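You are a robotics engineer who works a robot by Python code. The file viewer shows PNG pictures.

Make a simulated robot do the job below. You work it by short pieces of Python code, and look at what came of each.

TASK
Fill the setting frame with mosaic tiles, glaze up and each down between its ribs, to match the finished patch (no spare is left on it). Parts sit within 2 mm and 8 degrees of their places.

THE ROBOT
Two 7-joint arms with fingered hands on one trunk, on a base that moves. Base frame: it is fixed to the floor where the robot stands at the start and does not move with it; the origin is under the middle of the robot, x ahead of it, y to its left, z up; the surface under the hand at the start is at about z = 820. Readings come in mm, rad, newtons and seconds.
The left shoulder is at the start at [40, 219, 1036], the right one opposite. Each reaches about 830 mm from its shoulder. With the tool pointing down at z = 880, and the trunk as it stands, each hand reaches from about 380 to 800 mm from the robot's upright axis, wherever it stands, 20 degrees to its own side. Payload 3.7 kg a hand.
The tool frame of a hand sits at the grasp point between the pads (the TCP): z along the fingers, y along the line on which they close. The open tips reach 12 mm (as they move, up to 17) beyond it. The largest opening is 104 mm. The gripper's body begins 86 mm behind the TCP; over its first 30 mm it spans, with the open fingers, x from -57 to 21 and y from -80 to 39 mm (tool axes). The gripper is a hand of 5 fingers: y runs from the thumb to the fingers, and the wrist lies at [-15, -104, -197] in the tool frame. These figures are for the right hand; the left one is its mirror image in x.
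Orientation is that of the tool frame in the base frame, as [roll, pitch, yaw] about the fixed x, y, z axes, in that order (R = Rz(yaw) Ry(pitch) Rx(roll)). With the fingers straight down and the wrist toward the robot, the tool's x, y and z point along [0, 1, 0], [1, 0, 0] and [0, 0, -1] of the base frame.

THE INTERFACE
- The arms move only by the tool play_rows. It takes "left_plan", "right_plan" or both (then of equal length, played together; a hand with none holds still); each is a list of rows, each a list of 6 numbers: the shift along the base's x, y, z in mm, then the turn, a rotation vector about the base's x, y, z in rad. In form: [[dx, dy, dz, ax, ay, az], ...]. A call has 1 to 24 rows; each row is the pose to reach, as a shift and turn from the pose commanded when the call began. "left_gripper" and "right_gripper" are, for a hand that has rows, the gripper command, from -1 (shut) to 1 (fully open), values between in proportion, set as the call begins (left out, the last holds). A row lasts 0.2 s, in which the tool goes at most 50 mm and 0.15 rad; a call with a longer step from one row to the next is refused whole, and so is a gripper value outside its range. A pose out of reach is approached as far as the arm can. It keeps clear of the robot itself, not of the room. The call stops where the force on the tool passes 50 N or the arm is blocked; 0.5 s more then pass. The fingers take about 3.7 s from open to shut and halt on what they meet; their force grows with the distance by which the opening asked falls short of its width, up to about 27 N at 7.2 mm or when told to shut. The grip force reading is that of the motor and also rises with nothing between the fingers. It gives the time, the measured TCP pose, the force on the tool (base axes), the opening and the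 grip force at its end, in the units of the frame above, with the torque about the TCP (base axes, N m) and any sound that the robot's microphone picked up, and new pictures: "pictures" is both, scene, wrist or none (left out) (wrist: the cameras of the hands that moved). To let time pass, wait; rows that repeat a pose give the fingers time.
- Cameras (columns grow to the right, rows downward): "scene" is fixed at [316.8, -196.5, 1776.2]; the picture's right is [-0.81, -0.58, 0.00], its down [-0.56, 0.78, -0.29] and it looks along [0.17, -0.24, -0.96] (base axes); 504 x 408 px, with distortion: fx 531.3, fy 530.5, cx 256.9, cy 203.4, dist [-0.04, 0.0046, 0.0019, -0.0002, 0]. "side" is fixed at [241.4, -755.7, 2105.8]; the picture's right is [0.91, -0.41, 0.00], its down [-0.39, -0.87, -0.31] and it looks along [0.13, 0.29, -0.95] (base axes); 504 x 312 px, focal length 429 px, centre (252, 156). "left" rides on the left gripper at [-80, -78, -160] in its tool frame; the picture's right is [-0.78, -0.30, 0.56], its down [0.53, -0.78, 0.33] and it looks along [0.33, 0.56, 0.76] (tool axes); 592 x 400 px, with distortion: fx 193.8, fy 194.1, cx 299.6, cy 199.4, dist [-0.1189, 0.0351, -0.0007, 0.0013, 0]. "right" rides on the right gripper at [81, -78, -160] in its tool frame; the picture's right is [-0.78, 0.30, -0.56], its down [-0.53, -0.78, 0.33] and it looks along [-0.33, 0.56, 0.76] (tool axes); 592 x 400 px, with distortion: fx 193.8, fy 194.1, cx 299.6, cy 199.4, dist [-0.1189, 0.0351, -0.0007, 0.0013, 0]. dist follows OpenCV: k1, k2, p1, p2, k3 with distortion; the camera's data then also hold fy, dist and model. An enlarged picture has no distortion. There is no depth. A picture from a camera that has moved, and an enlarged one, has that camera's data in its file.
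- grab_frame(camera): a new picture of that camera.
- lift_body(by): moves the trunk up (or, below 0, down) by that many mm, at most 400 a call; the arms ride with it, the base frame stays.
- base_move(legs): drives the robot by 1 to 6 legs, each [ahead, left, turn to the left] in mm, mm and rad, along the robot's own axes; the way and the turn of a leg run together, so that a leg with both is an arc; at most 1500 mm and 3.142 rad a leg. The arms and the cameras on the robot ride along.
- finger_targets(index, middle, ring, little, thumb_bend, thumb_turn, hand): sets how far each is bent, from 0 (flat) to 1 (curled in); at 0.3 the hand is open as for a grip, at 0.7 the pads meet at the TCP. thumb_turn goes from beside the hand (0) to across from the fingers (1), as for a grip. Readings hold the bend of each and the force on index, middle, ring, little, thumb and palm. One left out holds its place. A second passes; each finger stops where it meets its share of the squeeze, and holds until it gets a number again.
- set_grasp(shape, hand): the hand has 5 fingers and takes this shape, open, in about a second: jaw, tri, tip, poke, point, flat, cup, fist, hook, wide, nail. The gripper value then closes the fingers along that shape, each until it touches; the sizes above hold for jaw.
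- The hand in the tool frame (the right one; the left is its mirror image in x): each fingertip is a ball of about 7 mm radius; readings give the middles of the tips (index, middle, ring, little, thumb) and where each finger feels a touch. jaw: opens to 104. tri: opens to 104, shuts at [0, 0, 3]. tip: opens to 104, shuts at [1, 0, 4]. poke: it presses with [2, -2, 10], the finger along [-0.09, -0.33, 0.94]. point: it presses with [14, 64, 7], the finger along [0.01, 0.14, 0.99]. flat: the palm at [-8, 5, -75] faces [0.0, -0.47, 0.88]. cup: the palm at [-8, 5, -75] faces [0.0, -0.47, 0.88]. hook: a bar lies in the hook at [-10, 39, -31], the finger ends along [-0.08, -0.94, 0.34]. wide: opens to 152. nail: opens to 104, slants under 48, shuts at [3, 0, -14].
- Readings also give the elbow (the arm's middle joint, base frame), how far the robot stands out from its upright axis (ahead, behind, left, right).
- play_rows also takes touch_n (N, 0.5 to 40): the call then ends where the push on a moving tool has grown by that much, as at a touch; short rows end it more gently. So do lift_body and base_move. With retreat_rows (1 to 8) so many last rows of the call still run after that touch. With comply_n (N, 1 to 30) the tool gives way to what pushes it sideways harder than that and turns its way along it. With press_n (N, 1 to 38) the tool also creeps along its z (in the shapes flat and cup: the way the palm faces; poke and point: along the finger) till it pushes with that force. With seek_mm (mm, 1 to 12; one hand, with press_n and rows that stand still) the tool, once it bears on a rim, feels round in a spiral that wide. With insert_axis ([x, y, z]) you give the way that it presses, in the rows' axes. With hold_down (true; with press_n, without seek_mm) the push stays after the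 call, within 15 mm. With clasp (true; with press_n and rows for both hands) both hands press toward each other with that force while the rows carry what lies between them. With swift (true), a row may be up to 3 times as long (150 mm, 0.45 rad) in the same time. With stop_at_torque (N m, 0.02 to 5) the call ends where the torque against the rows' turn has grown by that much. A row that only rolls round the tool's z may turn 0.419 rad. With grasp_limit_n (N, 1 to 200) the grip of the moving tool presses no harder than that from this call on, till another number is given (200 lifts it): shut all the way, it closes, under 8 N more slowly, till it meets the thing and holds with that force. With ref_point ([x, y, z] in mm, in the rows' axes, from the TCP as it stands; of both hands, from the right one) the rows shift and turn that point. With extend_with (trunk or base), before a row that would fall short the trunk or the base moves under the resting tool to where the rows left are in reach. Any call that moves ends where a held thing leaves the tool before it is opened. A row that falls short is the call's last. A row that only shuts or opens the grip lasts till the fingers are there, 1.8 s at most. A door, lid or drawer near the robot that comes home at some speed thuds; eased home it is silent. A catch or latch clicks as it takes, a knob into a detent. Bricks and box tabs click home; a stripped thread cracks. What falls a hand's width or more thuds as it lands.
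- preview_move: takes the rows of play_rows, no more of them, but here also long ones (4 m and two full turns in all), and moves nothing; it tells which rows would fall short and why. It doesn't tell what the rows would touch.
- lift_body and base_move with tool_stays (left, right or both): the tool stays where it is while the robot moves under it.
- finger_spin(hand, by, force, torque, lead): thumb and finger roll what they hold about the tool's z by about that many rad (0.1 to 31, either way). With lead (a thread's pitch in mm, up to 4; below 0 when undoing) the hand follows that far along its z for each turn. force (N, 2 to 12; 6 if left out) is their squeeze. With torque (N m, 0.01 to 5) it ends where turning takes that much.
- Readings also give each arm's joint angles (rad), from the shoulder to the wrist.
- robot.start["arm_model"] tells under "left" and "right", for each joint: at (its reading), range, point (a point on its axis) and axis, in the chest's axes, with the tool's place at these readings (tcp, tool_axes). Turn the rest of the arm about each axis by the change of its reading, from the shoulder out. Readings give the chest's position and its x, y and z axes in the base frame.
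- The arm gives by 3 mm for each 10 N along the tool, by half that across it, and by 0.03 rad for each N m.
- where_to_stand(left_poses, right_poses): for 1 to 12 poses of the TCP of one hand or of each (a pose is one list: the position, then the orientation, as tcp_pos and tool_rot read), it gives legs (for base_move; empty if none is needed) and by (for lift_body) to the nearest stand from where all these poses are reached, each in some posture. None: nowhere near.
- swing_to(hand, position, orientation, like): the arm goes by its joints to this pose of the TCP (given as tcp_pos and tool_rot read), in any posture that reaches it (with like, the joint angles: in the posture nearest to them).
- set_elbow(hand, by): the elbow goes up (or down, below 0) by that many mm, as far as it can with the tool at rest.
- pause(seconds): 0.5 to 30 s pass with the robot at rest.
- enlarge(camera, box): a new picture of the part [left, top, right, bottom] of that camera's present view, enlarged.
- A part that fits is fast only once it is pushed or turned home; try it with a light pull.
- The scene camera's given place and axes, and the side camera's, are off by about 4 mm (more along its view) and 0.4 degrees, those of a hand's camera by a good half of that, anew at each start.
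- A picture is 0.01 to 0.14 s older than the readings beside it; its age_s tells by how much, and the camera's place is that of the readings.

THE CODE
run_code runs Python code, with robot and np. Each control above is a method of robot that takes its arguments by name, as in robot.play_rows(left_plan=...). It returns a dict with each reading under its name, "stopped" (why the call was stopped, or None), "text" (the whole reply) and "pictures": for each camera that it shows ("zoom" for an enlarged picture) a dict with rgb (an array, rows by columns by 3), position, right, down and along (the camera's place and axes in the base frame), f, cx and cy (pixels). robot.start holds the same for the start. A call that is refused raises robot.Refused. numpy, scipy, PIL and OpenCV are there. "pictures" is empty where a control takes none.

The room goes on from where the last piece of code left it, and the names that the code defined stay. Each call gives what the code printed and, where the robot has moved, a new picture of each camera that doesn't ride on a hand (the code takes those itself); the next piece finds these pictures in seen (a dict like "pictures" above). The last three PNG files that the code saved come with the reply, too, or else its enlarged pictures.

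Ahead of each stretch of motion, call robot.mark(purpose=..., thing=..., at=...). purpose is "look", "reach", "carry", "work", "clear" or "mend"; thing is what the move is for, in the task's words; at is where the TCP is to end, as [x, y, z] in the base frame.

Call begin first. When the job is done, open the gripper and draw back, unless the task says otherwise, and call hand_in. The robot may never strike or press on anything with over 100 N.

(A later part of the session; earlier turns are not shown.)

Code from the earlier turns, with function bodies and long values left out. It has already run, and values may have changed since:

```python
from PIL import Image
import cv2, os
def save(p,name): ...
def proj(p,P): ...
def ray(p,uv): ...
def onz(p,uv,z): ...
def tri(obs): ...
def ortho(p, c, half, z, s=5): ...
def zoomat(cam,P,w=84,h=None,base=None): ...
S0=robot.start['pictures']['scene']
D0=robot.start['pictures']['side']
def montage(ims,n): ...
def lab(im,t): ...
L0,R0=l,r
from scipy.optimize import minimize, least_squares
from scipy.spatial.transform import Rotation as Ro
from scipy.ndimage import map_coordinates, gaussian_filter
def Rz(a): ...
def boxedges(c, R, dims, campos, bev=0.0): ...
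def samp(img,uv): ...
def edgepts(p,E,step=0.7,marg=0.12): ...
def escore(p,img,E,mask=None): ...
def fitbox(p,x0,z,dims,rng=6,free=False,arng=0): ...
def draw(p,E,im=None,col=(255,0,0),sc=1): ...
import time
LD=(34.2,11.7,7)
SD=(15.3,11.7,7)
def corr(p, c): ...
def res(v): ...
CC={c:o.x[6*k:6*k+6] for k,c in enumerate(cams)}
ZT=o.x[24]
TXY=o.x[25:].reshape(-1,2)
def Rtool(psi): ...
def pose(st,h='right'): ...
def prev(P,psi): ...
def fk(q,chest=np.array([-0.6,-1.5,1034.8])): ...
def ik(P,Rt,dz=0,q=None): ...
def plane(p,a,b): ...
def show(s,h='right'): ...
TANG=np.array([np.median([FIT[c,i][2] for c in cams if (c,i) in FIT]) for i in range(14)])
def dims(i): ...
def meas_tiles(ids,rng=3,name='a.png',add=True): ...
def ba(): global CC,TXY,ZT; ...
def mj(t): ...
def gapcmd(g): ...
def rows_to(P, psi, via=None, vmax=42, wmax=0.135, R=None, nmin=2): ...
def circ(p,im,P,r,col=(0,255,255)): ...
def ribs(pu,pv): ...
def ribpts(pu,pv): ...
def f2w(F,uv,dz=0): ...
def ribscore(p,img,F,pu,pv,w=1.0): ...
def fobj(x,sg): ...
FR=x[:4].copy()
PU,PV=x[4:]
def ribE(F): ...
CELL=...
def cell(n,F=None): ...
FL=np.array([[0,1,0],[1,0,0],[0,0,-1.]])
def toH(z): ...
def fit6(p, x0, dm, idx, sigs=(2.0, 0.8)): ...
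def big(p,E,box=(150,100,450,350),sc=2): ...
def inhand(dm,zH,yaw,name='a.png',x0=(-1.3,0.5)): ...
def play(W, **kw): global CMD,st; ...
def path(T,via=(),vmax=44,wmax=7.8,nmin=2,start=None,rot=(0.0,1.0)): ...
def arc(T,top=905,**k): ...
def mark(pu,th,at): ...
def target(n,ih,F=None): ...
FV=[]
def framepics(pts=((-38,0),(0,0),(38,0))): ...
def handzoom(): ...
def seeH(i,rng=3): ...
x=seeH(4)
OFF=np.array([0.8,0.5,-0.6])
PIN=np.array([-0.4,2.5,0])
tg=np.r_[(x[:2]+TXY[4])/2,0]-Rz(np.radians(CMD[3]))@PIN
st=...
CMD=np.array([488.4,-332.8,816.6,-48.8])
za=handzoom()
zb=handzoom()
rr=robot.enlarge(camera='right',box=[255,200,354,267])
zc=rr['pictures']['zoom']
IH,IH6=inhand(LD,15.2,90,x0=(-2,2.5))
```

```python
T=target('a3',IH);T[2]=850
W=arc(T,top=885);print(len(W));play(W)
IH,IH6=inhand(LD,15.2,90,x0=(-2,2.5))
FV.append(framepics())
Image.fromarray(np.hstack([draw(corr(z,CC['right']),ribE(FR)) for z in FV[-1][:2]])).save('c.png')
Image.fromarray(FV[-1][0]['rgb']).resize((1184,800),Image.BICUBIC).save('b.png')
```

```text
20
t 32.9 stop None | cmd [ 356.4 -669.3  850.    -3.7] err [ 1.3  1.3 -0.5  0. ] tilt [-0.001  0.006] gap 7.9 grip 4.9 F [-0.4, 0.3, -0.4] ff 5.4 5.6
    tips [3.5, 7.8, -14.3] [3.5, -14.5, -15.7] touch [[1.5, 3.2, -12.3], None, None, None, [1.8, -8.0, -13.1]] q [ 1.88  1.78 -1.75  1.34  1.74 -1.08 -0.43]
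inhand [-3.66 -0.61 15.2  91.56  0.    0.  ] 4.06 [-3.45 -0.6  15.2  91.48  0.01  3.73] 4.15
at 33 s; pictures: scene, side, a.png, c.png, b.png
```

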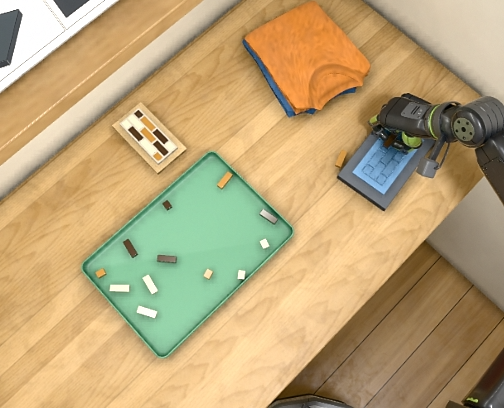

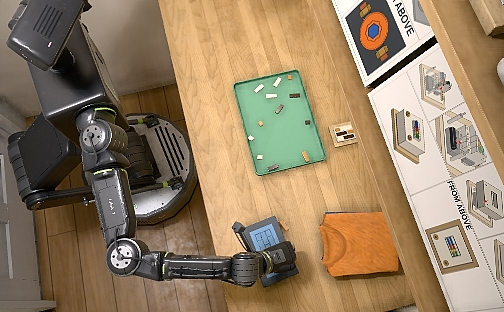

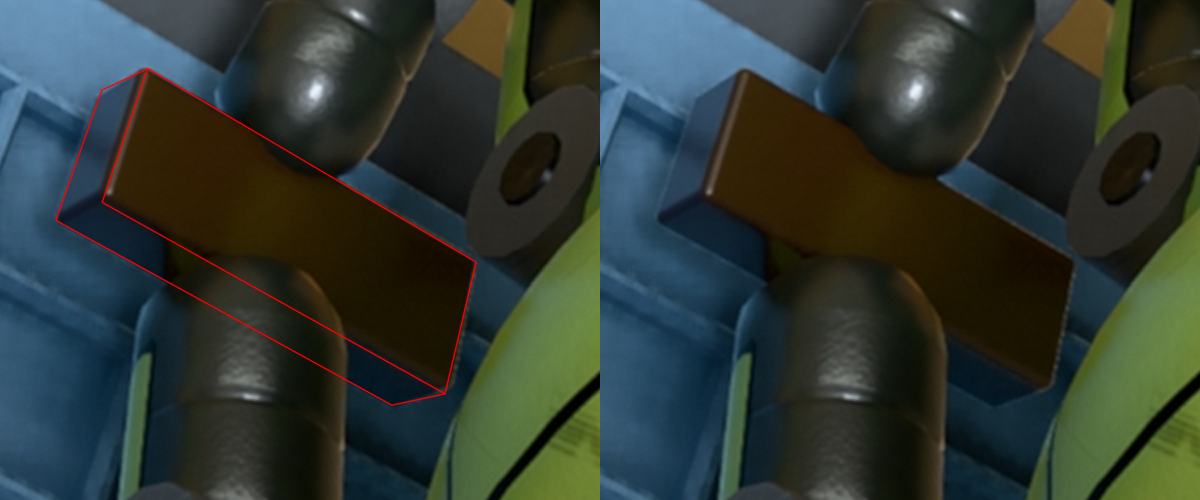

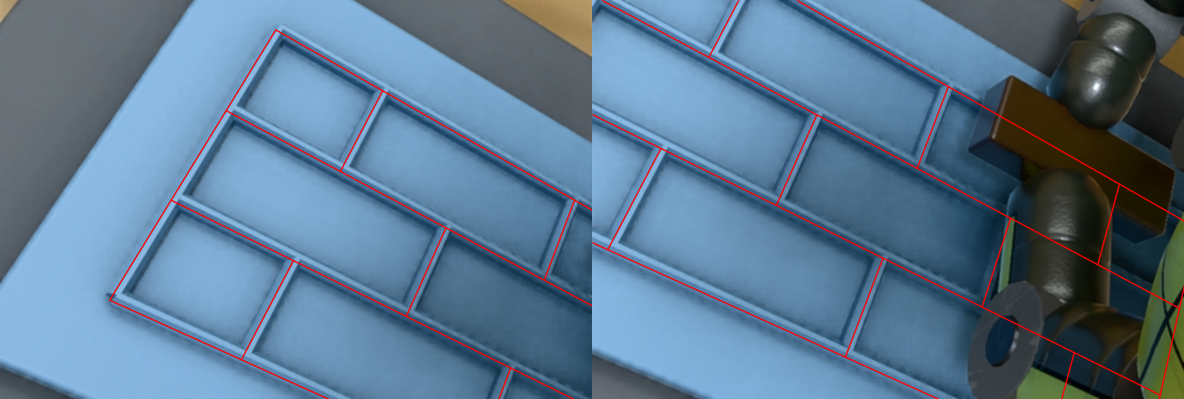

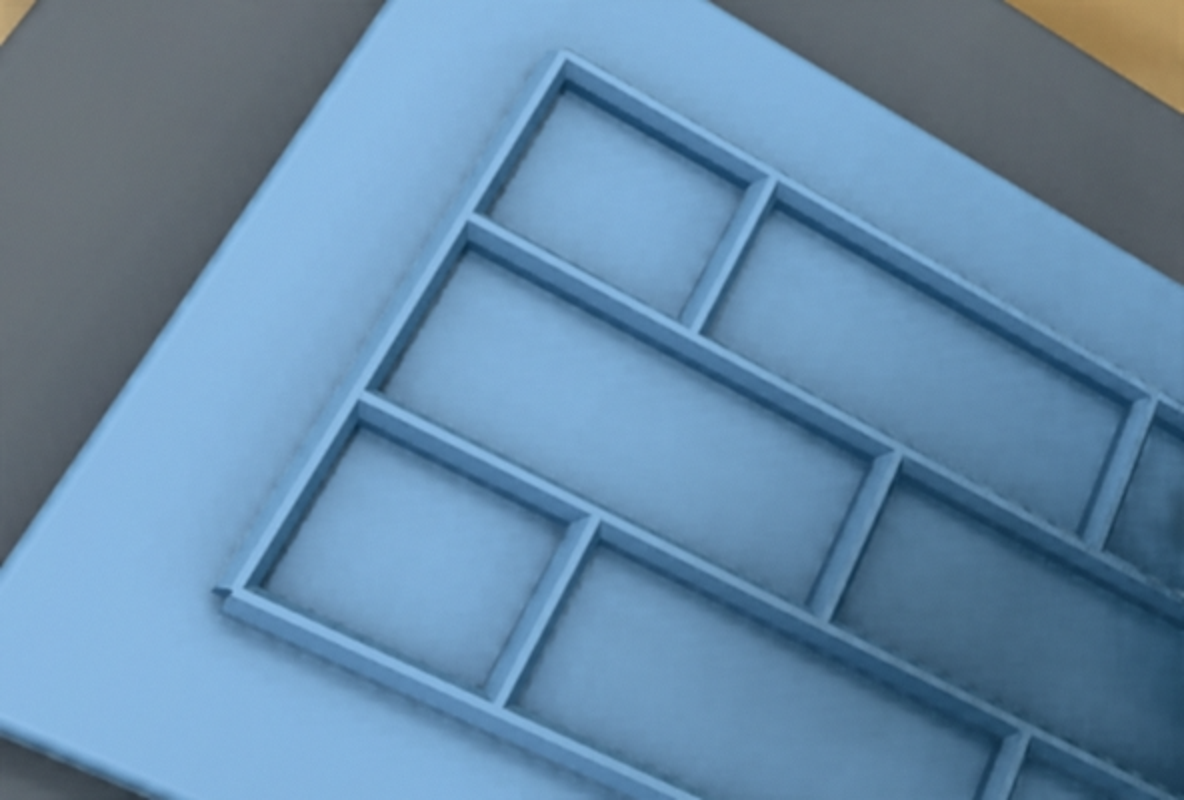

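```python
def camM(z): return np.stack([z['right'],z['down'],z['along']],1)
p,R=pose(robot.start);MC0=R.T@camM(R0);print(R.T@(R0['position']-p),MC0)
p,R=pose(st);z=FV[-1][0];MC1=R.T@camM(z);print(R.T@(z['position']-p),MC1)
print([z['position'] for z in FV[-1]],handzoom()['position'])
u,_,vt=np.linalg.svd(MC0+MC1);MC=u@vt;PC=np.array([81,-78,-160.])
def campose(z):
    R=camM(z)@MC.T;return z['position']-R@PC,R
print(campose(z)[0],CMD,p)
def toH(z):
    # raw picture -> corrected camera in the hand's frame (x = pinch line, z up)
    q=dict(z);q['position']=FL@PC;q['right'],q['down'],q['along']=(FL@MC).T
    return corr(q,CC['right'])
def inhand(dm,zH,yaw,name='a.png',x0=(-2,2),rng=3):
    z=toH(handzoom())
    x,s=fitbox(z,[*x0,yaw],zH,dm,rng=rng,arng=6)
    a,sa,Ea=fit6(z,[x[0],x[1],zH,x[2],0,0],dm,(0,1,3),sigs=(.8,))
    b,sb,Eb=fit6(z,a,dm,(0,1,3,4,5))
    print('inhand',a.round(2),round(sa,2),b.round(2),round(sb,2))
    Image.fromarray(np.hstack([big(z,Ea),big(z,[])])).save(name);return a,b
IH,IH6=inhand(LD,15.2,90)
# free dimensions
zz=toH(handzoom());img=gaussian_filter(zz['rgb'].astype(float),(.8,.8,0))
f=lambda v:-escore(zz,img,boxedges(np.array([v[0],v[1],15.2]),Rz(np.radians(v[2])),v[3:],zz['position']))
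x=np.r_[IH[[0,1,3]],34.6,11.5,6.6];x[1]-=.3
o=minimize(f,x,method='Nelder-Mead',options=dict(initial_simplex=np.vstack([x,x+.2*np.eye(6)])));print(o.x,o.fun);v=o.x
Image.fromarray(big(zz,boxedges(np.array([v[0],v[1],15.2]),Rz(np.radians(v[2])),v[3:],zz['position']),sc=4)).save('a.png')
def fitframe(Z,F0,sel,free=(0,1,3),rng=2.0):
    Zc=[corr(z,CC['right']) for z in Z];P,N=ribpts(PU,PV);m=sel(P);P=P[m];N=N[m]
    def sc(F,G):
        s=0;n=0
        for z,g,ok in zip(Zc,G,OK):
            c,a,b=[samp(g,proj(z,f2w(F,P[ok]+w*N[ok])))[:,0] for w in(0,.8,-.8)]
            s+=np.clip(np.minimum(c-a,c-b),-.1,.3).sum()+0.5*np.clip(2*c-a-b,-.3,.6).sum()*.3;n+=ok.sum()
        return s/n
    OK=[]
    for z in Zc:
        uv=proj(z,f2w(F0,P));OK.append((uv[:,0]>20)&(uv[:,0]<572)&(uv[:,1]>20)&(uv[:,1]<380))
    Gs=[[gaussian_filter(np.log(z['rgb'][...,1:].astype(float).mean(2)+10),sg)[...,None] for z in Zc] for sg in(1.8,1.2)]
    b=max((sc(F0+[dx,dy,0,0],Gs[0]),dx,dy) for dx in np.arange(-rng,rng+.01,.4) for dy in np.arange(-rng,rng+.01,.4))
    F=F0+[b[1],b[2],0,0];idx=list(free)
    for G in Gs:
        def f(v):
            y=F.copy();y[idx]=v;return -sc(y,G)
        o=minimize(f,F[idx],method='Nelder-Mead',options=dict(initial_simplex=np.vstack([F[idx],F[idx]+.25*np.eye(len(idx))]),xatol=.01,fatol=1e-5));F[idx]=o.x
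    return F,-o.fun
for Z in FV:
    for fr_ in ((0,1,3),(0,1,2,3)): print(fitframe(Z[:2],FR,lambda P:(P[:,0]<-5)|((P[:,1]<-10)&(P[:,0]<15)),fr_))
```

```text
[  79.9562  -78.5578 -159.1939] [[-0.7753 -0.536  -0.3341]
 [ 0.2979 -0.7768  0.5549]
 [-0.5569  0.3307  0.7619]]
[  78.8344  -78.7604 -158.7046] [[-0.7758 -0.5349 -0.3349]
 [ 0.2961 -0.7772  0.5553]
 [-0.5572  0.3316  0.7612]]
[array([ 284.4, -585.2, 1008.8]), array([ 284.4, -585.2, 1008.8]), array([ 284.4, -585.2, 1008.8])] [ 284.4 -585.2 1008.8]
[ 356.8232 -670.1633  848.2417] [ 356.3984 -669.3359  850.       -3.7466] [ 357.7 -668.   849.5]
inhand [-2.25  0.83 15.2  91.62  0.    0.  ] 3.72 [-2.02  1.08 15.2  90.87  1.54  3.9 ] 4.0
[-2.2621  0.8652 91.6222 34.4925 11.7467  7.1801] -4.008425562589054
(array([ 340.6269, -648.7768,  845.5758,  -92.2471]), np.float64(0.17945161081801222))
(array([ 340.2766, -648.364 ,  846.7542,  -92.2597]), np.float64(0.190234279586164))
(array([ 340.6357, -649.0669,  845.5758,  -92.3615]), np.float64(0.22370266844897702))
(array([ 340.5883, -649.0475,  845.6998,  -92.3666]), np.float64(0.22391334423345455))
at 33 s; pictures: a.png
```

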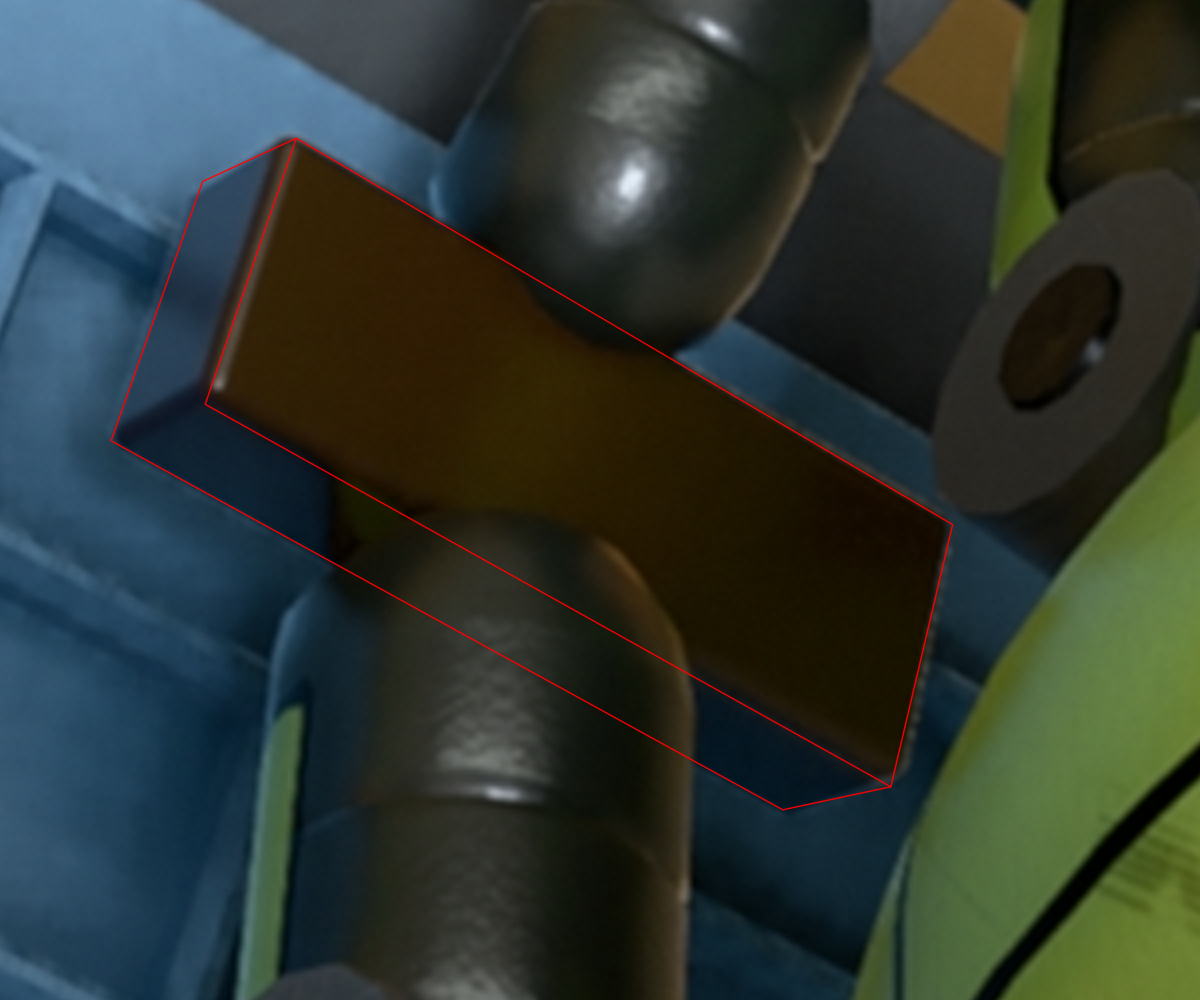

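```python
FR=np.array([340.5,-648.9,845.8,-92.32])
def rel(n,ih,Z,F):
    p,R=campose(Z[0]);RH=R@FL
    c=p+RH@(ih[:3]-[0,0,7]);ax=RH@Rz(np.radians(ih[3]))[:,0]
    da=(F[3]-np.degrees(np.arctan2(ax[1],ax[0]))+90)%180-90
    d=cell(n,F)-c;print('F',F.round(2),'to go',d.round(2),'turn %.1f'%da,'camTCP-CMD',(p-CMD[:3]).round(1));return np.r_[d,da]
selL=lambda P:(P[:,0]<-5)|((P[:,1]<-10)&(P[:,0]<15))
F,s=fitframe(FV[-1][:2],FR,selL,(0,1,2,3));d=rel('a3',IH,FV[-1],F)
T=CMD+d;T[1]+=0.15;T[2]=838
play(path(T,nmin=6))
Z=framepics();F,s=fitframe(Z[:2],FR,selL,(0,1,2,3));IH,IH6=inhand(LD,15.2,90);d=rel('a3',IH,Z,F)
save(zoomat('scene',cell('a3'),base=S0),'b.png')
```

```text
F [ 340.59 -649.04  845.69  -92.38] to go [  0.58   0.62 -10.76] turn -0.2 camTCP-CMD [ 0.4 -0.8 -1.8]
t 34.4 stop None | cmd [ 357.  -668.6  838.    -4. ] err [ 0.1 -0.6 -0.6 -0.1] tilt [-0.001  0.005] gap 8.4 grip 5.2 F [0.5, -0.2, 1.0] ff 6.0 5.4
    tips [3.5, 7.8, -14.3] [2.0, -15.3, -16.0] touch [[2.0, 3.2, -11.7], None, None, None, [1.9, -9.5, -14.4]] q [ 1.86  1.78 -1.78  1.34  1.75 -1.03 -0.42]
inhand [-2.42  0.6  15.2  91.92  0.    0.  ] 3.55 [-2.01  1.1  15.2  90.15  2.95  7.04] 3.87
F [ 341.02 -648.94  845.63  -92.15] to go [-0.8  -0.65  0.41] turn 0.0 camTCP-CMD [ 1.9  0.  -1. ]
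at 34 s; pictures: scene, side, a.png, b.png
```

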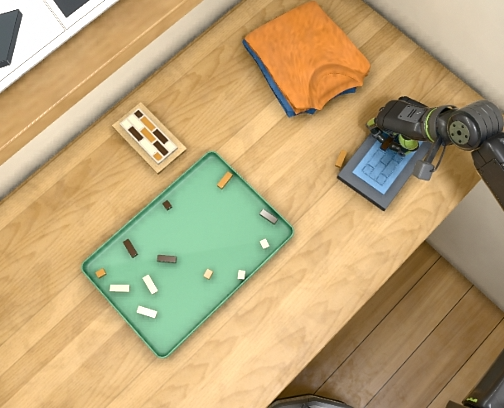

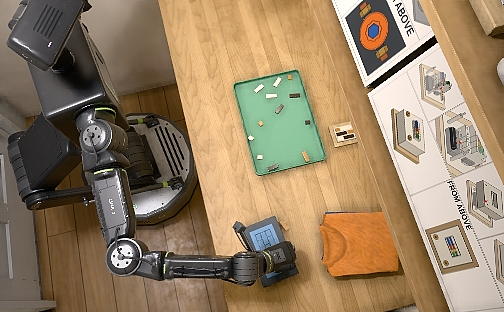

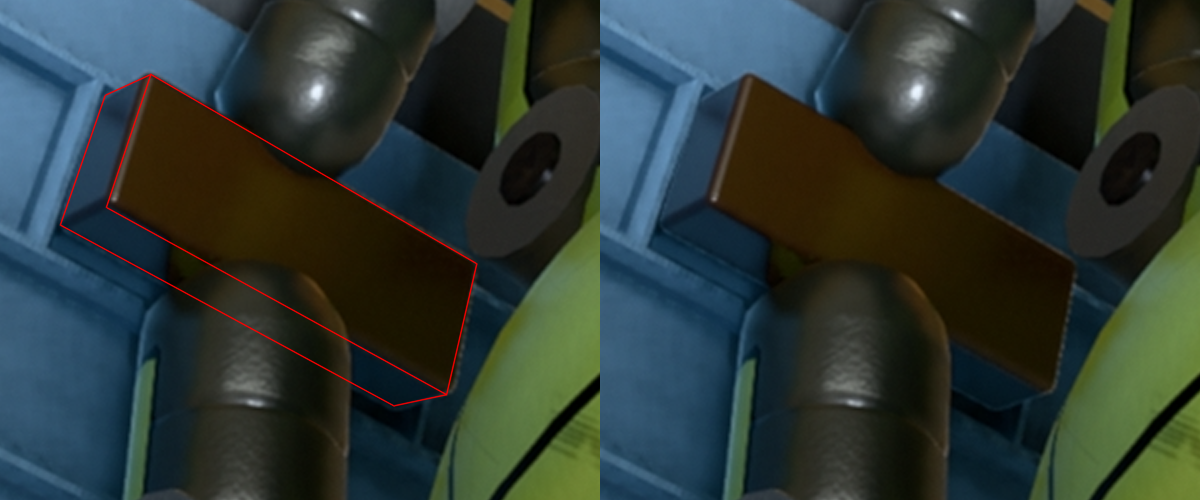

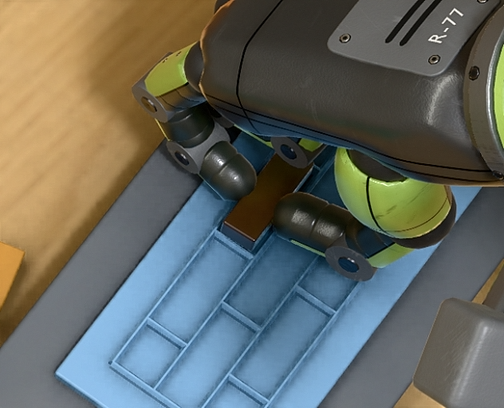

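```python
mark('clear','long brown mosaic tile',CMD)
play([CMD+[-0.3,-0.3,0,0]]*2,right_gripper=gapcmd(22))
def look2(P,name='b.png'):
    a=big(handzoom(),[],(110,60,470,380));b=zoomat('scene',P,base=S0);b=big(b,[],(72,44,432,364))
    Image.fromarray(np.hstack([a,b])).save(name)
look2(cell('a3'))
```

```text
t 35.9 stop None | cmd [ 356.7 -668.9  838.    -4. ] err [ 0.7  0.6 -0.9 -0.1] tilt [-0.002  0.005] gap 22.5 grip 0.0 F [0.3, 0.5, -0.6] ff 0.0 0.3
    tips [3.0, 18.6, -14.4] [2.9, -18.5, -15.1] touch None q [ 1.86  1.78 -1.78  1.34  1.75 -1.04 -0.43]
at 36 s; pictures: scene, side, b.png
```

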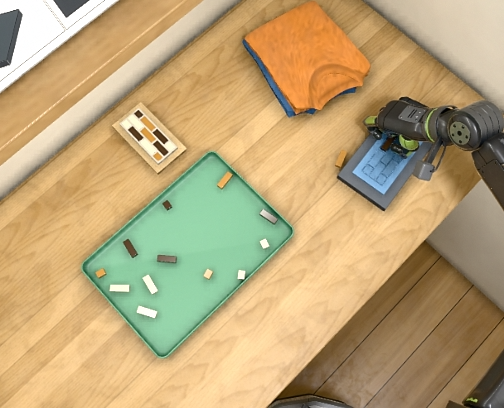

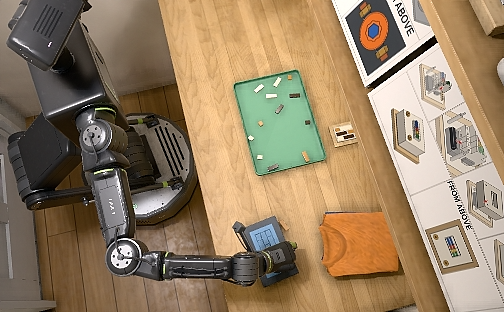

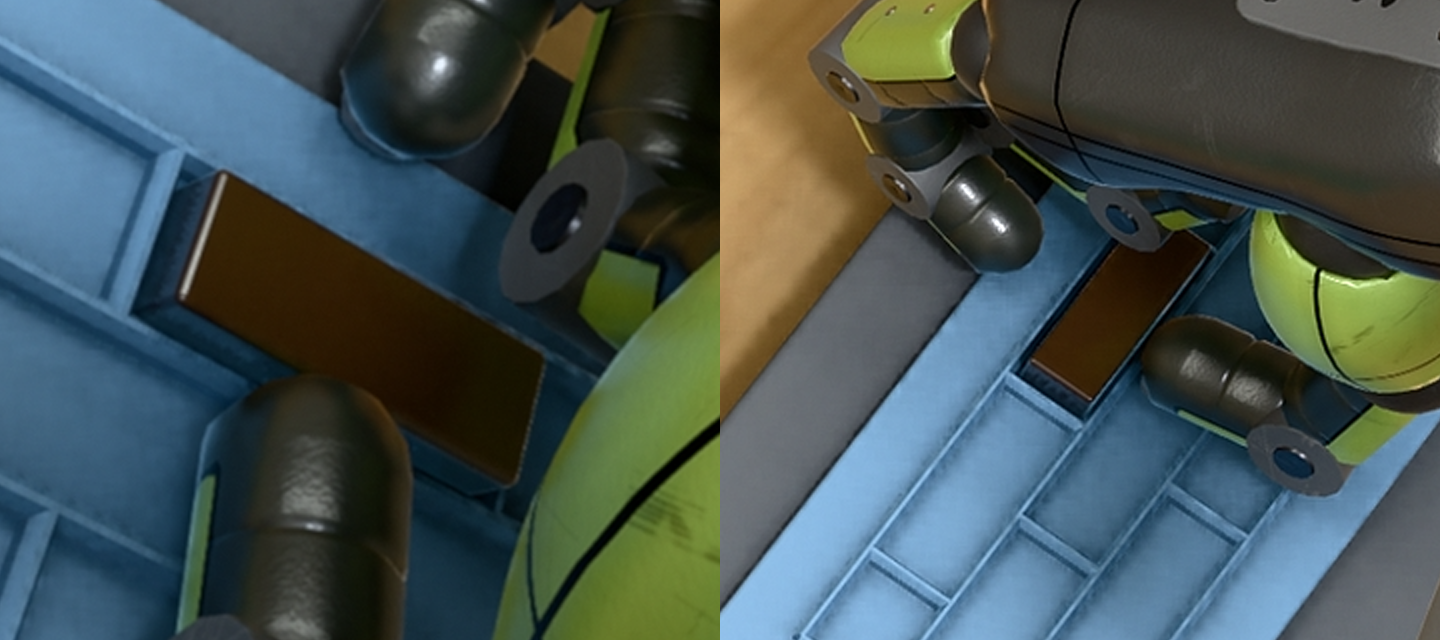

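```python
FS=np.array([339.708,-648.7116,845.5758,-92.2968])
def toF(z,F):
    M=Rz(np.radians(F[3])).T;q=dict(z);q['position']=M@(z['position']-F[:3])
    for k in('right','down','along'): q[k]=M@z[k]
    return q
def fitmulti(V,x0,dm,idx,sigs=(2.0,0.8),w=None):
    x=np.array(x0,float);idx=list(idx);stp=np.array([.6,.6,.6,2,2,3])[idx];w=w or [1]*len(V)
    def E(x,p): return boxedges(x[:3],Ro.from_euler('ZYX',x[3:],degrees=True).as_matrix(),dm,p['position'])
    for k,sg in enumerate(sigs):
        G=[gaussian_filter(p['rgb'].astype(float),(sg,sg,0)) for p in V]
        def f(v):
            y=x.copy();y[idx]=v;return -sum(ww*escore(p,g,E(y,p)) for p,g,ww in zip(V,G,w))
        o=minimize(f,x[idx],method='Nelder-Mead',options=dict(initial_simplex=np.vstack([x[idx],x[idx]+np.diag(stp/(k+1))]),xatol=.02,fatol=1e-3));x[idx]=o.x
    return x,-o.fun,[E(x,p) for p in V]
def cdim(n): return SD if abs(CELL[n][0])>1.1 else LD
def crop(p,E,P,r=26,out=480):
    uv=proj(p,P);h=r*p['f']/np.linalg.norm(P-p['position']);sc=out/(2*h)
    q=dict(p);M=np.array([[sc,0,-(uv[0]-h)*sc],[0,sc,-(uv[1]-h)*sc]])
    q['rgb']=cv2.warpAffine(p['rgb'],M,(out,out),flags=cv2.INTER_CUBIC);q['f']=p['f']*sc;q['cx']=p['cx']*sc+M[0,2];q['cy']=p['cy']*sc+M[1,2]
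    return draw(q,E)
def check(n,F,name='b.png'):
    c=np.r_[np.array(CELL[n])*[PU,PV],4.5]
    V=[toF(corr(handzoom(),CC['right']),F),toF(corr(zoomat('scene',cell(n),base=S0),CC['scene']),FS)]
    x,s,E=fitmulti(V,[*c,0,0,0],cdim(n),(0,1,3));x,s,E=fitmulti(V,x,cdim(n),range(6))
    print(n,'off',(x[:2]-c[:2]).round(2),'top over ribs %.2f'%x[2],'yaw,pitch,roll',x[3:].round(1),round(s,1))
    Image.fromarray(np.vstack([np.hstack([crop(p,e,c) for p,e in zip(V,E)]),np.hstack([crop(p,[],c) for p in V])])).save(name)
Z=framepics();F,s=fitframe(Z[:2],FR,selL,(0,1,2,3));print(F);check('a3',F)
# tray rim: top-down maps from scene and side
ims=[]
for i in (10,0,1,5):
    P=np.r_[TXY[i],ZT]
    for cam,b in (('scene',S0),('side',D0)):
        ims.append(lab(ortho(corr(zoomat(cam,P,base=b),CC[cam]),P,40,838,5),f'{i} {cam}'))
Image.fromarray(montage(ims,4)).save('a.png')
```

```text
[ 340.2864 -648.2973  846.2698  -92.2564]
a3 off [0.59 1.15] top over ribs 2.69 yaw,pitch,roll [ -1.3  -2.8 -11.7] 11.5
at 36 s; pictures: b.png, a.png
```

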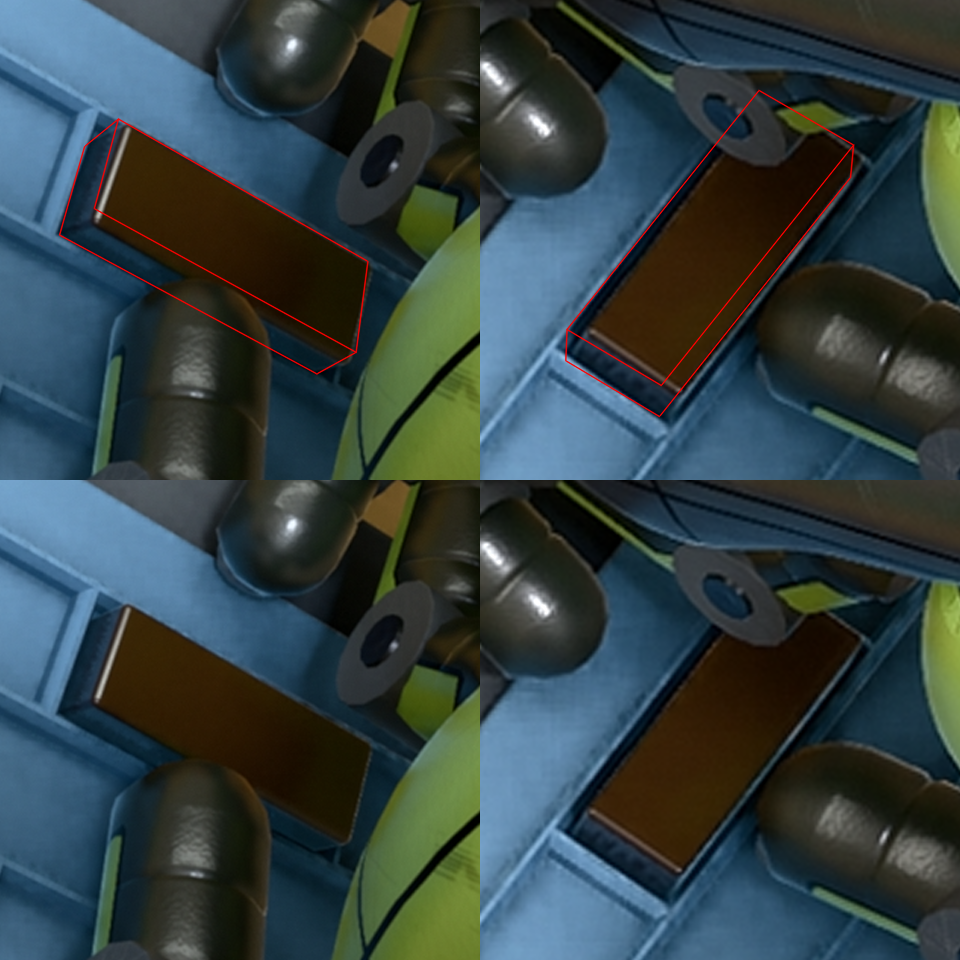

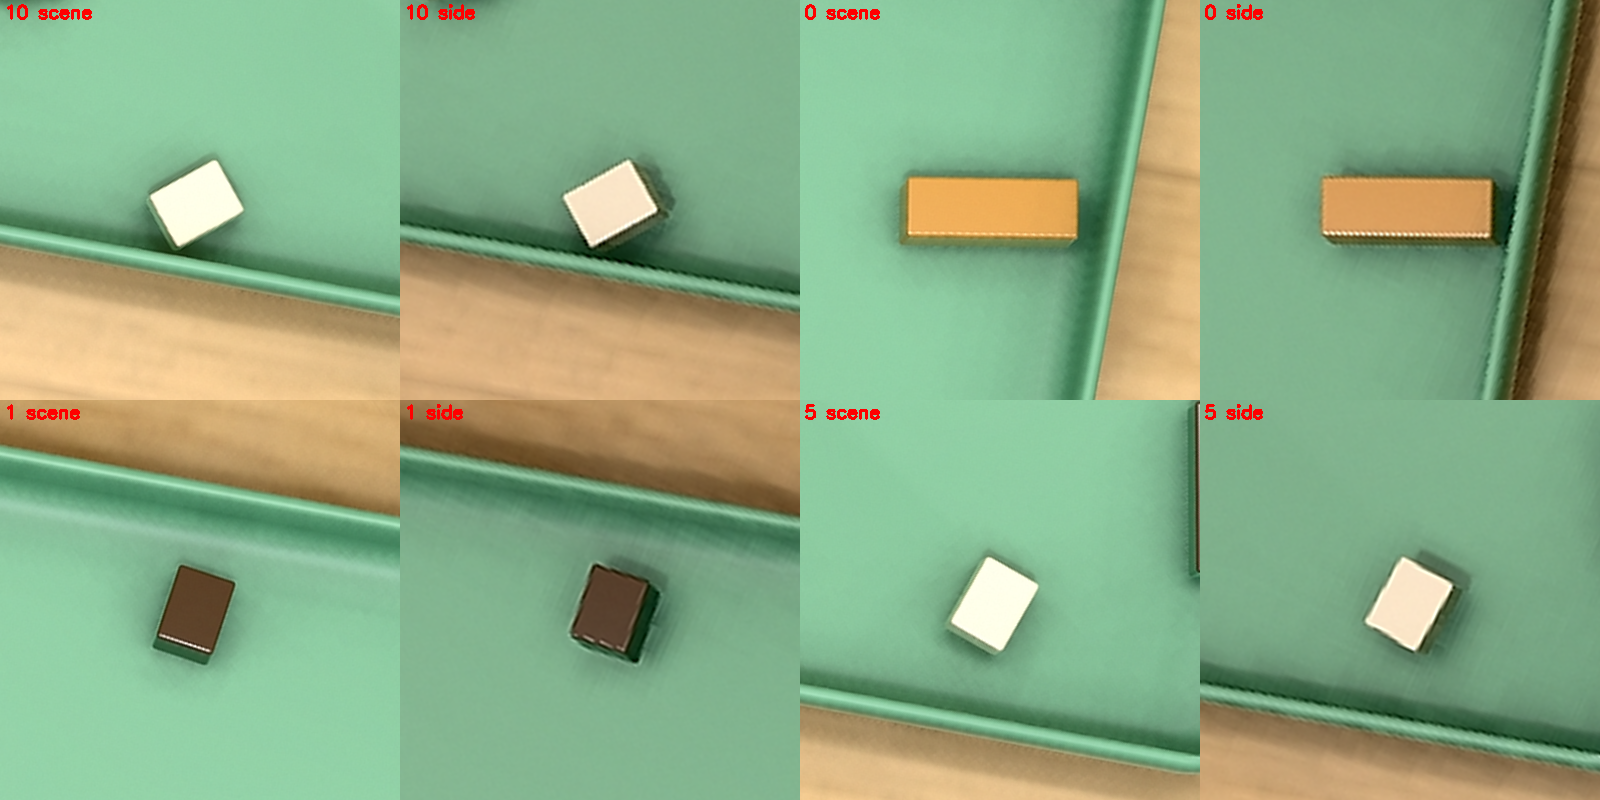

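```python
n='a3';c=np.r_[np.array(CELL[n])*[PU,PV],4.5]
V=[toF(corr(handzoom(),CC['right']),F),toF(corr(zoomat('scene',cell(n),base=S0),CC['scene']),FS)]
def gam(p,g=0.6):
    q=dict(p);q['rgb']=(255*(p['rgb']/255.)**g).astype(np.uint8);return q
Image.fromarray(np.hstack([crop(gam(p),[],c,r=24,out=900) for p in V])).save('a.png')
Image.fromarray(np.hstack([crop(gam(p),boxedges(c,np.eye(3),LD,p['position'])+ribE(np.zeros(4)),c,r=24,out=900) for p in V])).save('b.png')
```

```text
at 36 s; pictures: a.png, b.png
```

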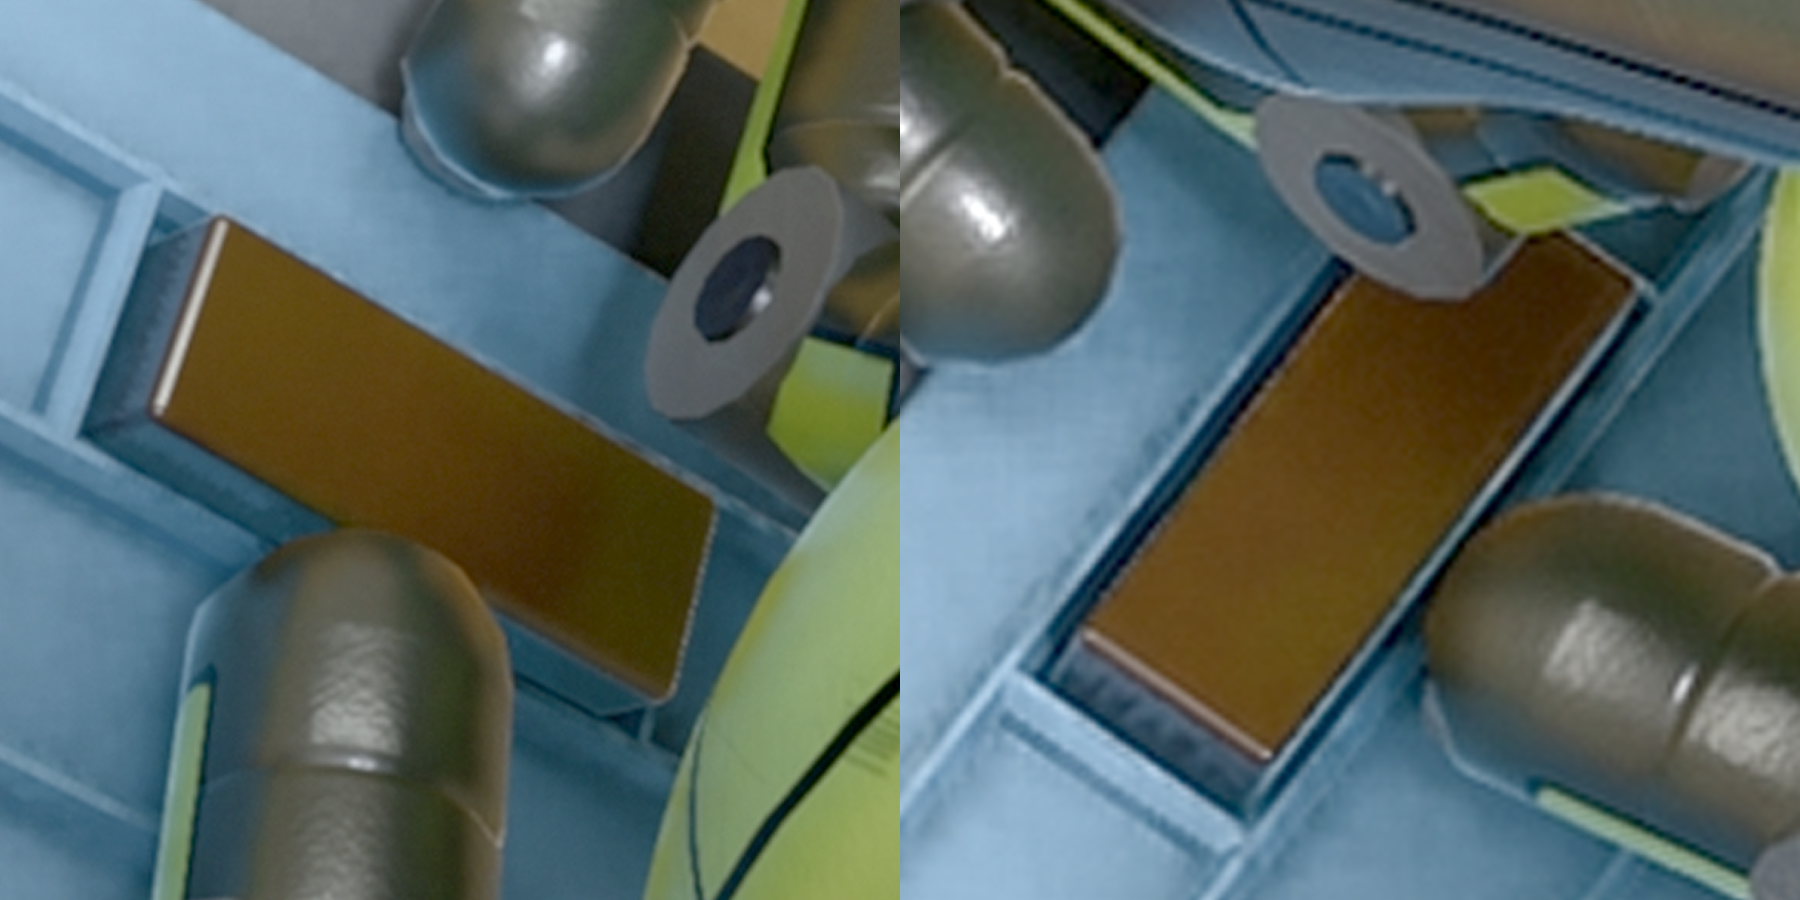

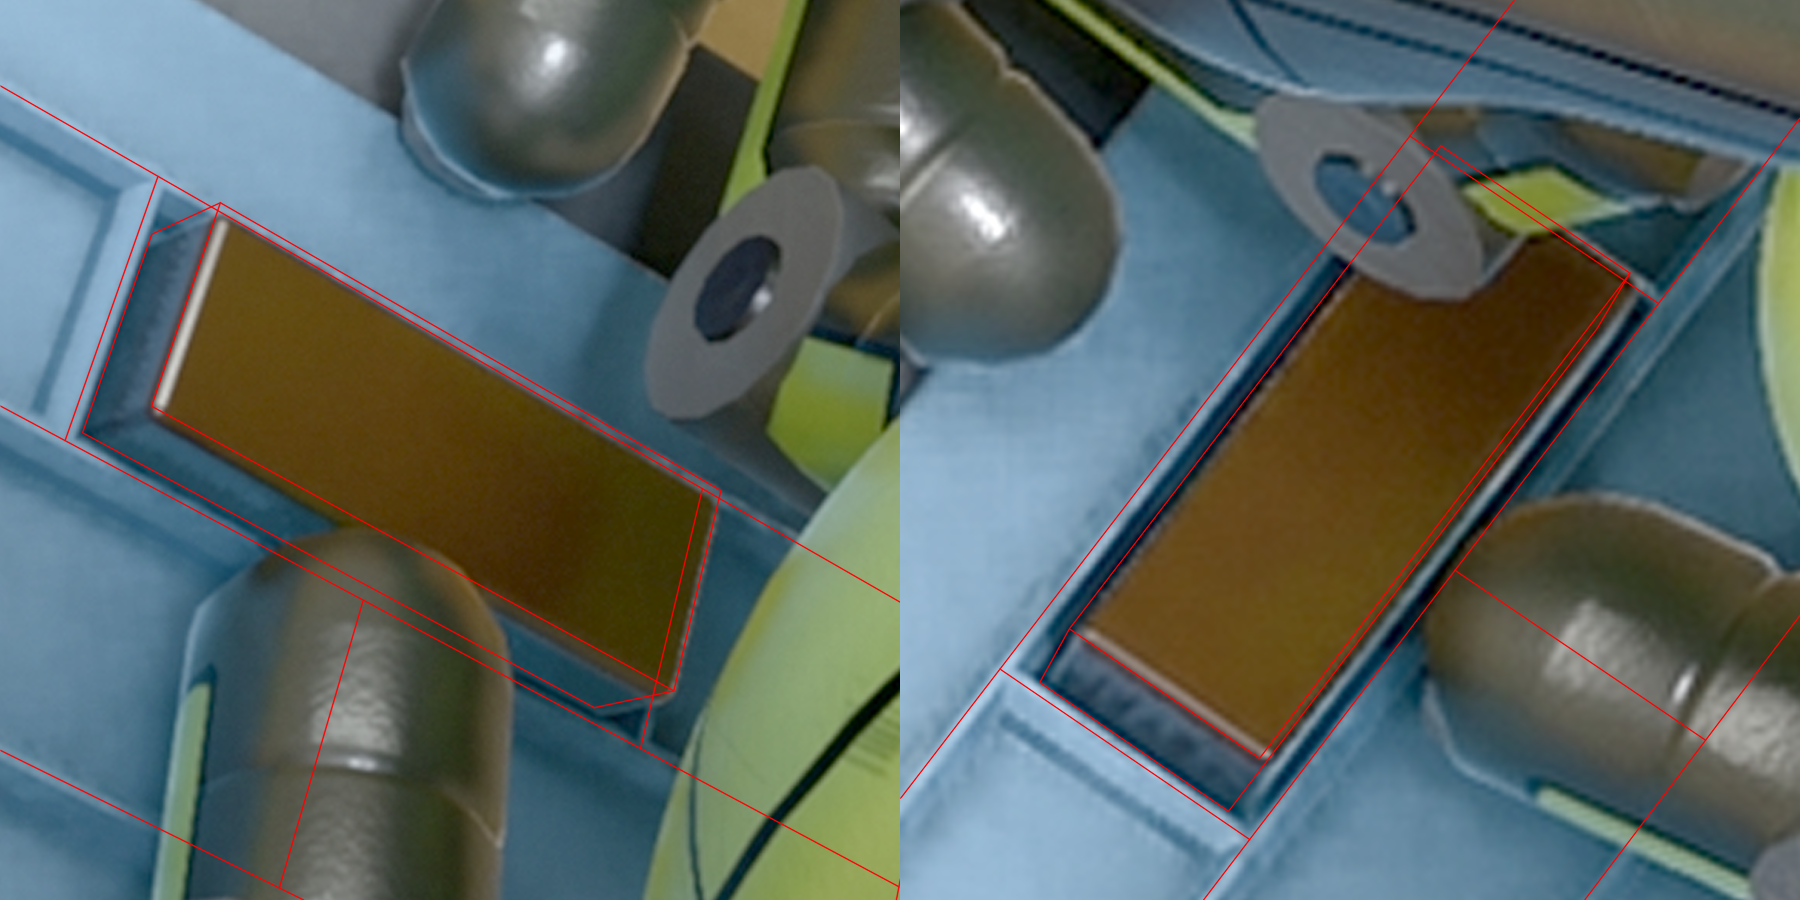

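```python
def uncrop(p,P,uv,r,out):
    c=proj(p,P);h=r*p['f']/np.linalg.norm(P-p['position']);return c-h+np.array(uv)*2*h/out
X,e=tri([(V[0],uncrop(V[0],c,(735,295),24,900)),(V[1],uncrop(V[1],c,(465,197),24,900))]);Xw=Rz(np.radians(F[3]))@X+F[:3]
p,R=campose(Z[0]);print('middle finger joint in tool',R.T@(Xw-p),e)
NAME={0:'long orange',2:'long orange',1:'small brown',5:'small cream',10:'small cream',9:'small orange',8:'small orange',3:'long brown',4:'long brown',6:'long brown',7:'long brown',11:'long cream',12:'long cream',13:'long cream'}
PIN=np.array([-0.5,2.0,0]);CUR={}
def seeT(i,yaw,zt=None,name='a.png'):
    zt=ZT if zt is None else zt
    z0=handzoom();z=toH(z0);zc=(campose(z0)[0][2]+pose(st)[0][2]+2*(CMD[2]-0.7))/4
    x,s=fitbox(z,[PIN[0],PIN[1],yaw],zt-zc,dims(i),rng=4);print('tile in hand frame',x.round(2),round(s,1))
    Image.fromarray(big(gam(z),boxedges(np.array([x[0],x[1],zt-zc]),Rz(np.radians(x[2])),dims(i),z['position']),(50,30,500,390))).save(name)
    CUR['x']=x;return x
def goto(i,end=False,gap=None,top=885,zh=836):
    psi=TANG[i]-(0 if end else 90);psi=(psi+100)%180-100
    CUR.update(i=i,yaw=0 if end else 90,end=end)
    t=np.r_[TXY[i],0]-Rz(np.radians(psi))@PIN;T=[t[0]-.5,t[1]-.3,zh,psi]
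    mark('reach',NAME[i]+' mosaic tile',[t[0],t[1],817])
    W=arc(T,top=top);print(len(W),T)
    rows=[[*(w[:3]-CMD[:3]),0,0,np.radians(w[3]-CMD[3])] for w in W]
    tx=robot.preview_move(right_plan=np.array(rows).tolist())['text']
    if 'every row' not in tx: print(tx);return
    gap=gap or (dims(i)[0 if end else 1]+10.5)
    if gap>30 or CUR.get('tight'):
        play(W[:3]);play(W[3:],right_gripper=gapcmd(gap))
    else: play(W,right_gripper=gapcmd(gap))
    return seeT(i,CUR['yaw'])
goto(11)
```

```text
middle finger joint in tool [ -2.0847   3.5916 -31.948 ] [np.float64(0.007035970678598539), np.float64(0.007035970678564246)]
24 [np.float64(594.5920010890699), np.float64(-160.37552209223765), 836, np.float64(-55.39642597329781)]
Traceback (most recent call last):
  File "code28", line 28, in <module>
    goto(11)
    ~~~~^^^^
  File "code28", line 26, in goto
    else: play(W,right_gripper=gapcmd(gap))
          ~~~~^^^^^^^^^^^^^^^^^^^^^^^^^^^^^
  File "code16", line 35, in play
    st=robot.play_rows(right_plan=[[float(v) for v in r] for r in rows],**kw);p,R=pose(st)
Refused: row 11 steps farther than a row can; nothing moved
at 36 s; pictures: scene, side
```

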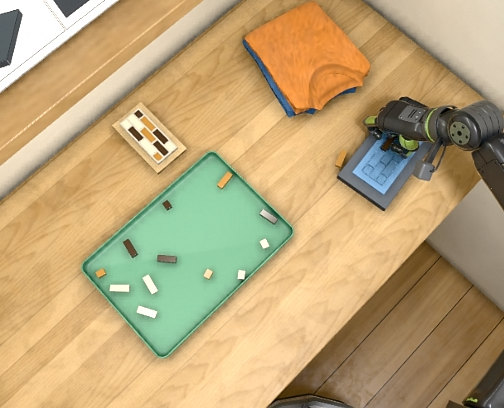

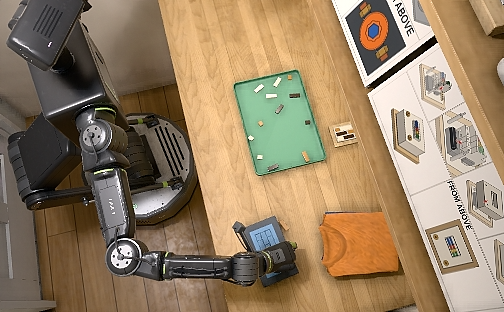

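```python
from math import comb
def arc(T,top=885,vmax=42,wmax=7.9):
    T=np.array(T,float);S=CMD
    C=np.array([S[:3],[S[0],S[1],(S[2]+top)/2+5],[S[0],S[1],top],[T[0],T[1],top],[T[0],T[1],(T[2]+top)/2],T[:3]])
    t=np.linspace(0,1,600);B=sum(comb(5,k)*(t**k*(1-t)**(5-k))[:,None]*C[k] for k in range(6))
    s=np.r_[0,np.cumsum(np.linalg.norm(np.diff(B,axis=0),axis=1))]
    for n in range(4,25):
        k=np.arange(n);v=np.minimum(np.minimum(np.array([5,8,11,17,25,34]+[99]*20)[k],np.array([4,9,15,23,32]+[99]*20)[n-1-k]),vmax)
        u=np.clip((np.arange(n+1)-2)/(n-2),0,1);a=S[3]+(T[3]-S[3])*(0.6*mj(u)+0.4*u)
        if v.sum()>=s[-1] and abs(np.diff(a)).max()<=wmax: break
    ss=np.cumsum(v)/v.sum()*s[-1]
    return np.c_[np.stack([np.interp(ss,s,B[:,j]) for j in range(3)],1),a[1:]]
goto(11)
```

```text
21 [np.float64(594.5920010890699), np.float64(-160.37552209223765), 836, np.float64(-55.39642597329781)]
t 40.6 stop None | cmd [ 594.6 -160.4  836.   -55.4] err [ 1.3  2.9 -0.6  0.1] tilt [0.001 0.002] gap 22.4 grip 0.1 F [0.0, -0.1, 0.2] ff 0.0 0.0
    tips [3.0, 18.6, -14.4] [2.9, -18.5, -15.1] touch None q [ 1.67  0.36 -1.74  1.36  1.09 -1.7   1.94]
tile in hand frame [-0.22  0.45 90.41] 4.9
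at 41 s; pictures: scene, side, a.png
```

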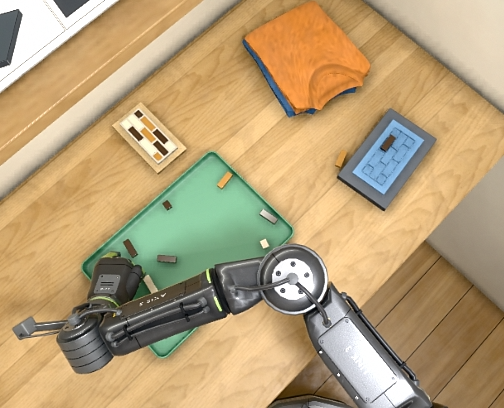

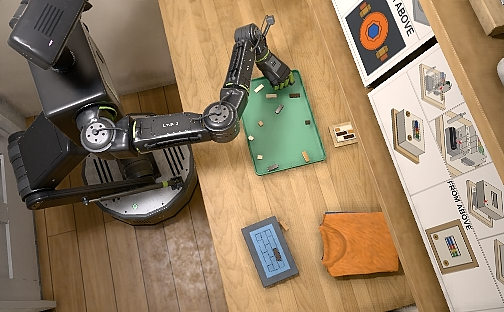

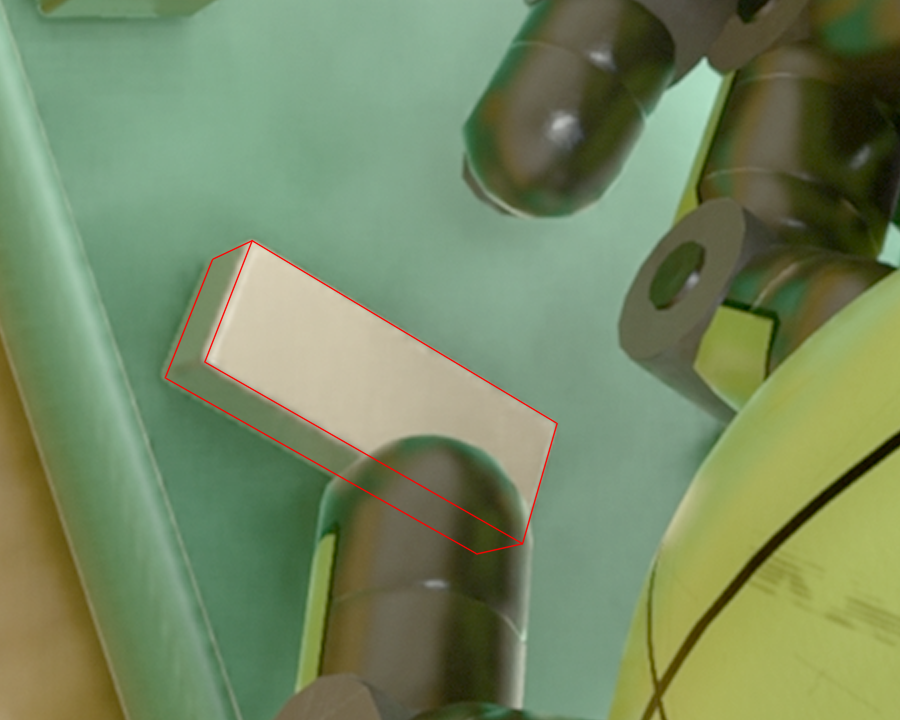

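```python
zh=toH(handzoom());print('rim in H',onz(zh,[(75,30),(170,390)],838.5-835.3))
zw=robot.enlarge(camera='right',box=[235,170,413,290])['pictures']['zoom']
Image.fromarray(np.hstack([cv2.resize(gam(zw)['rgb'],(1184,800),interpolation=cv2.INTER_CUBIC),cv2.resize(gam(V[1])['rgb'],None,fx=2,fy=2,interpolation=cv2.INTER_CUBIC)[:800,:816]])).save('a.png')
```

```text
rim in H [[ 11.4613  44.0194   3.2   ]
 [-32.3055   6.349    3.2   ]]
at 41 s; pictures: a.png
```

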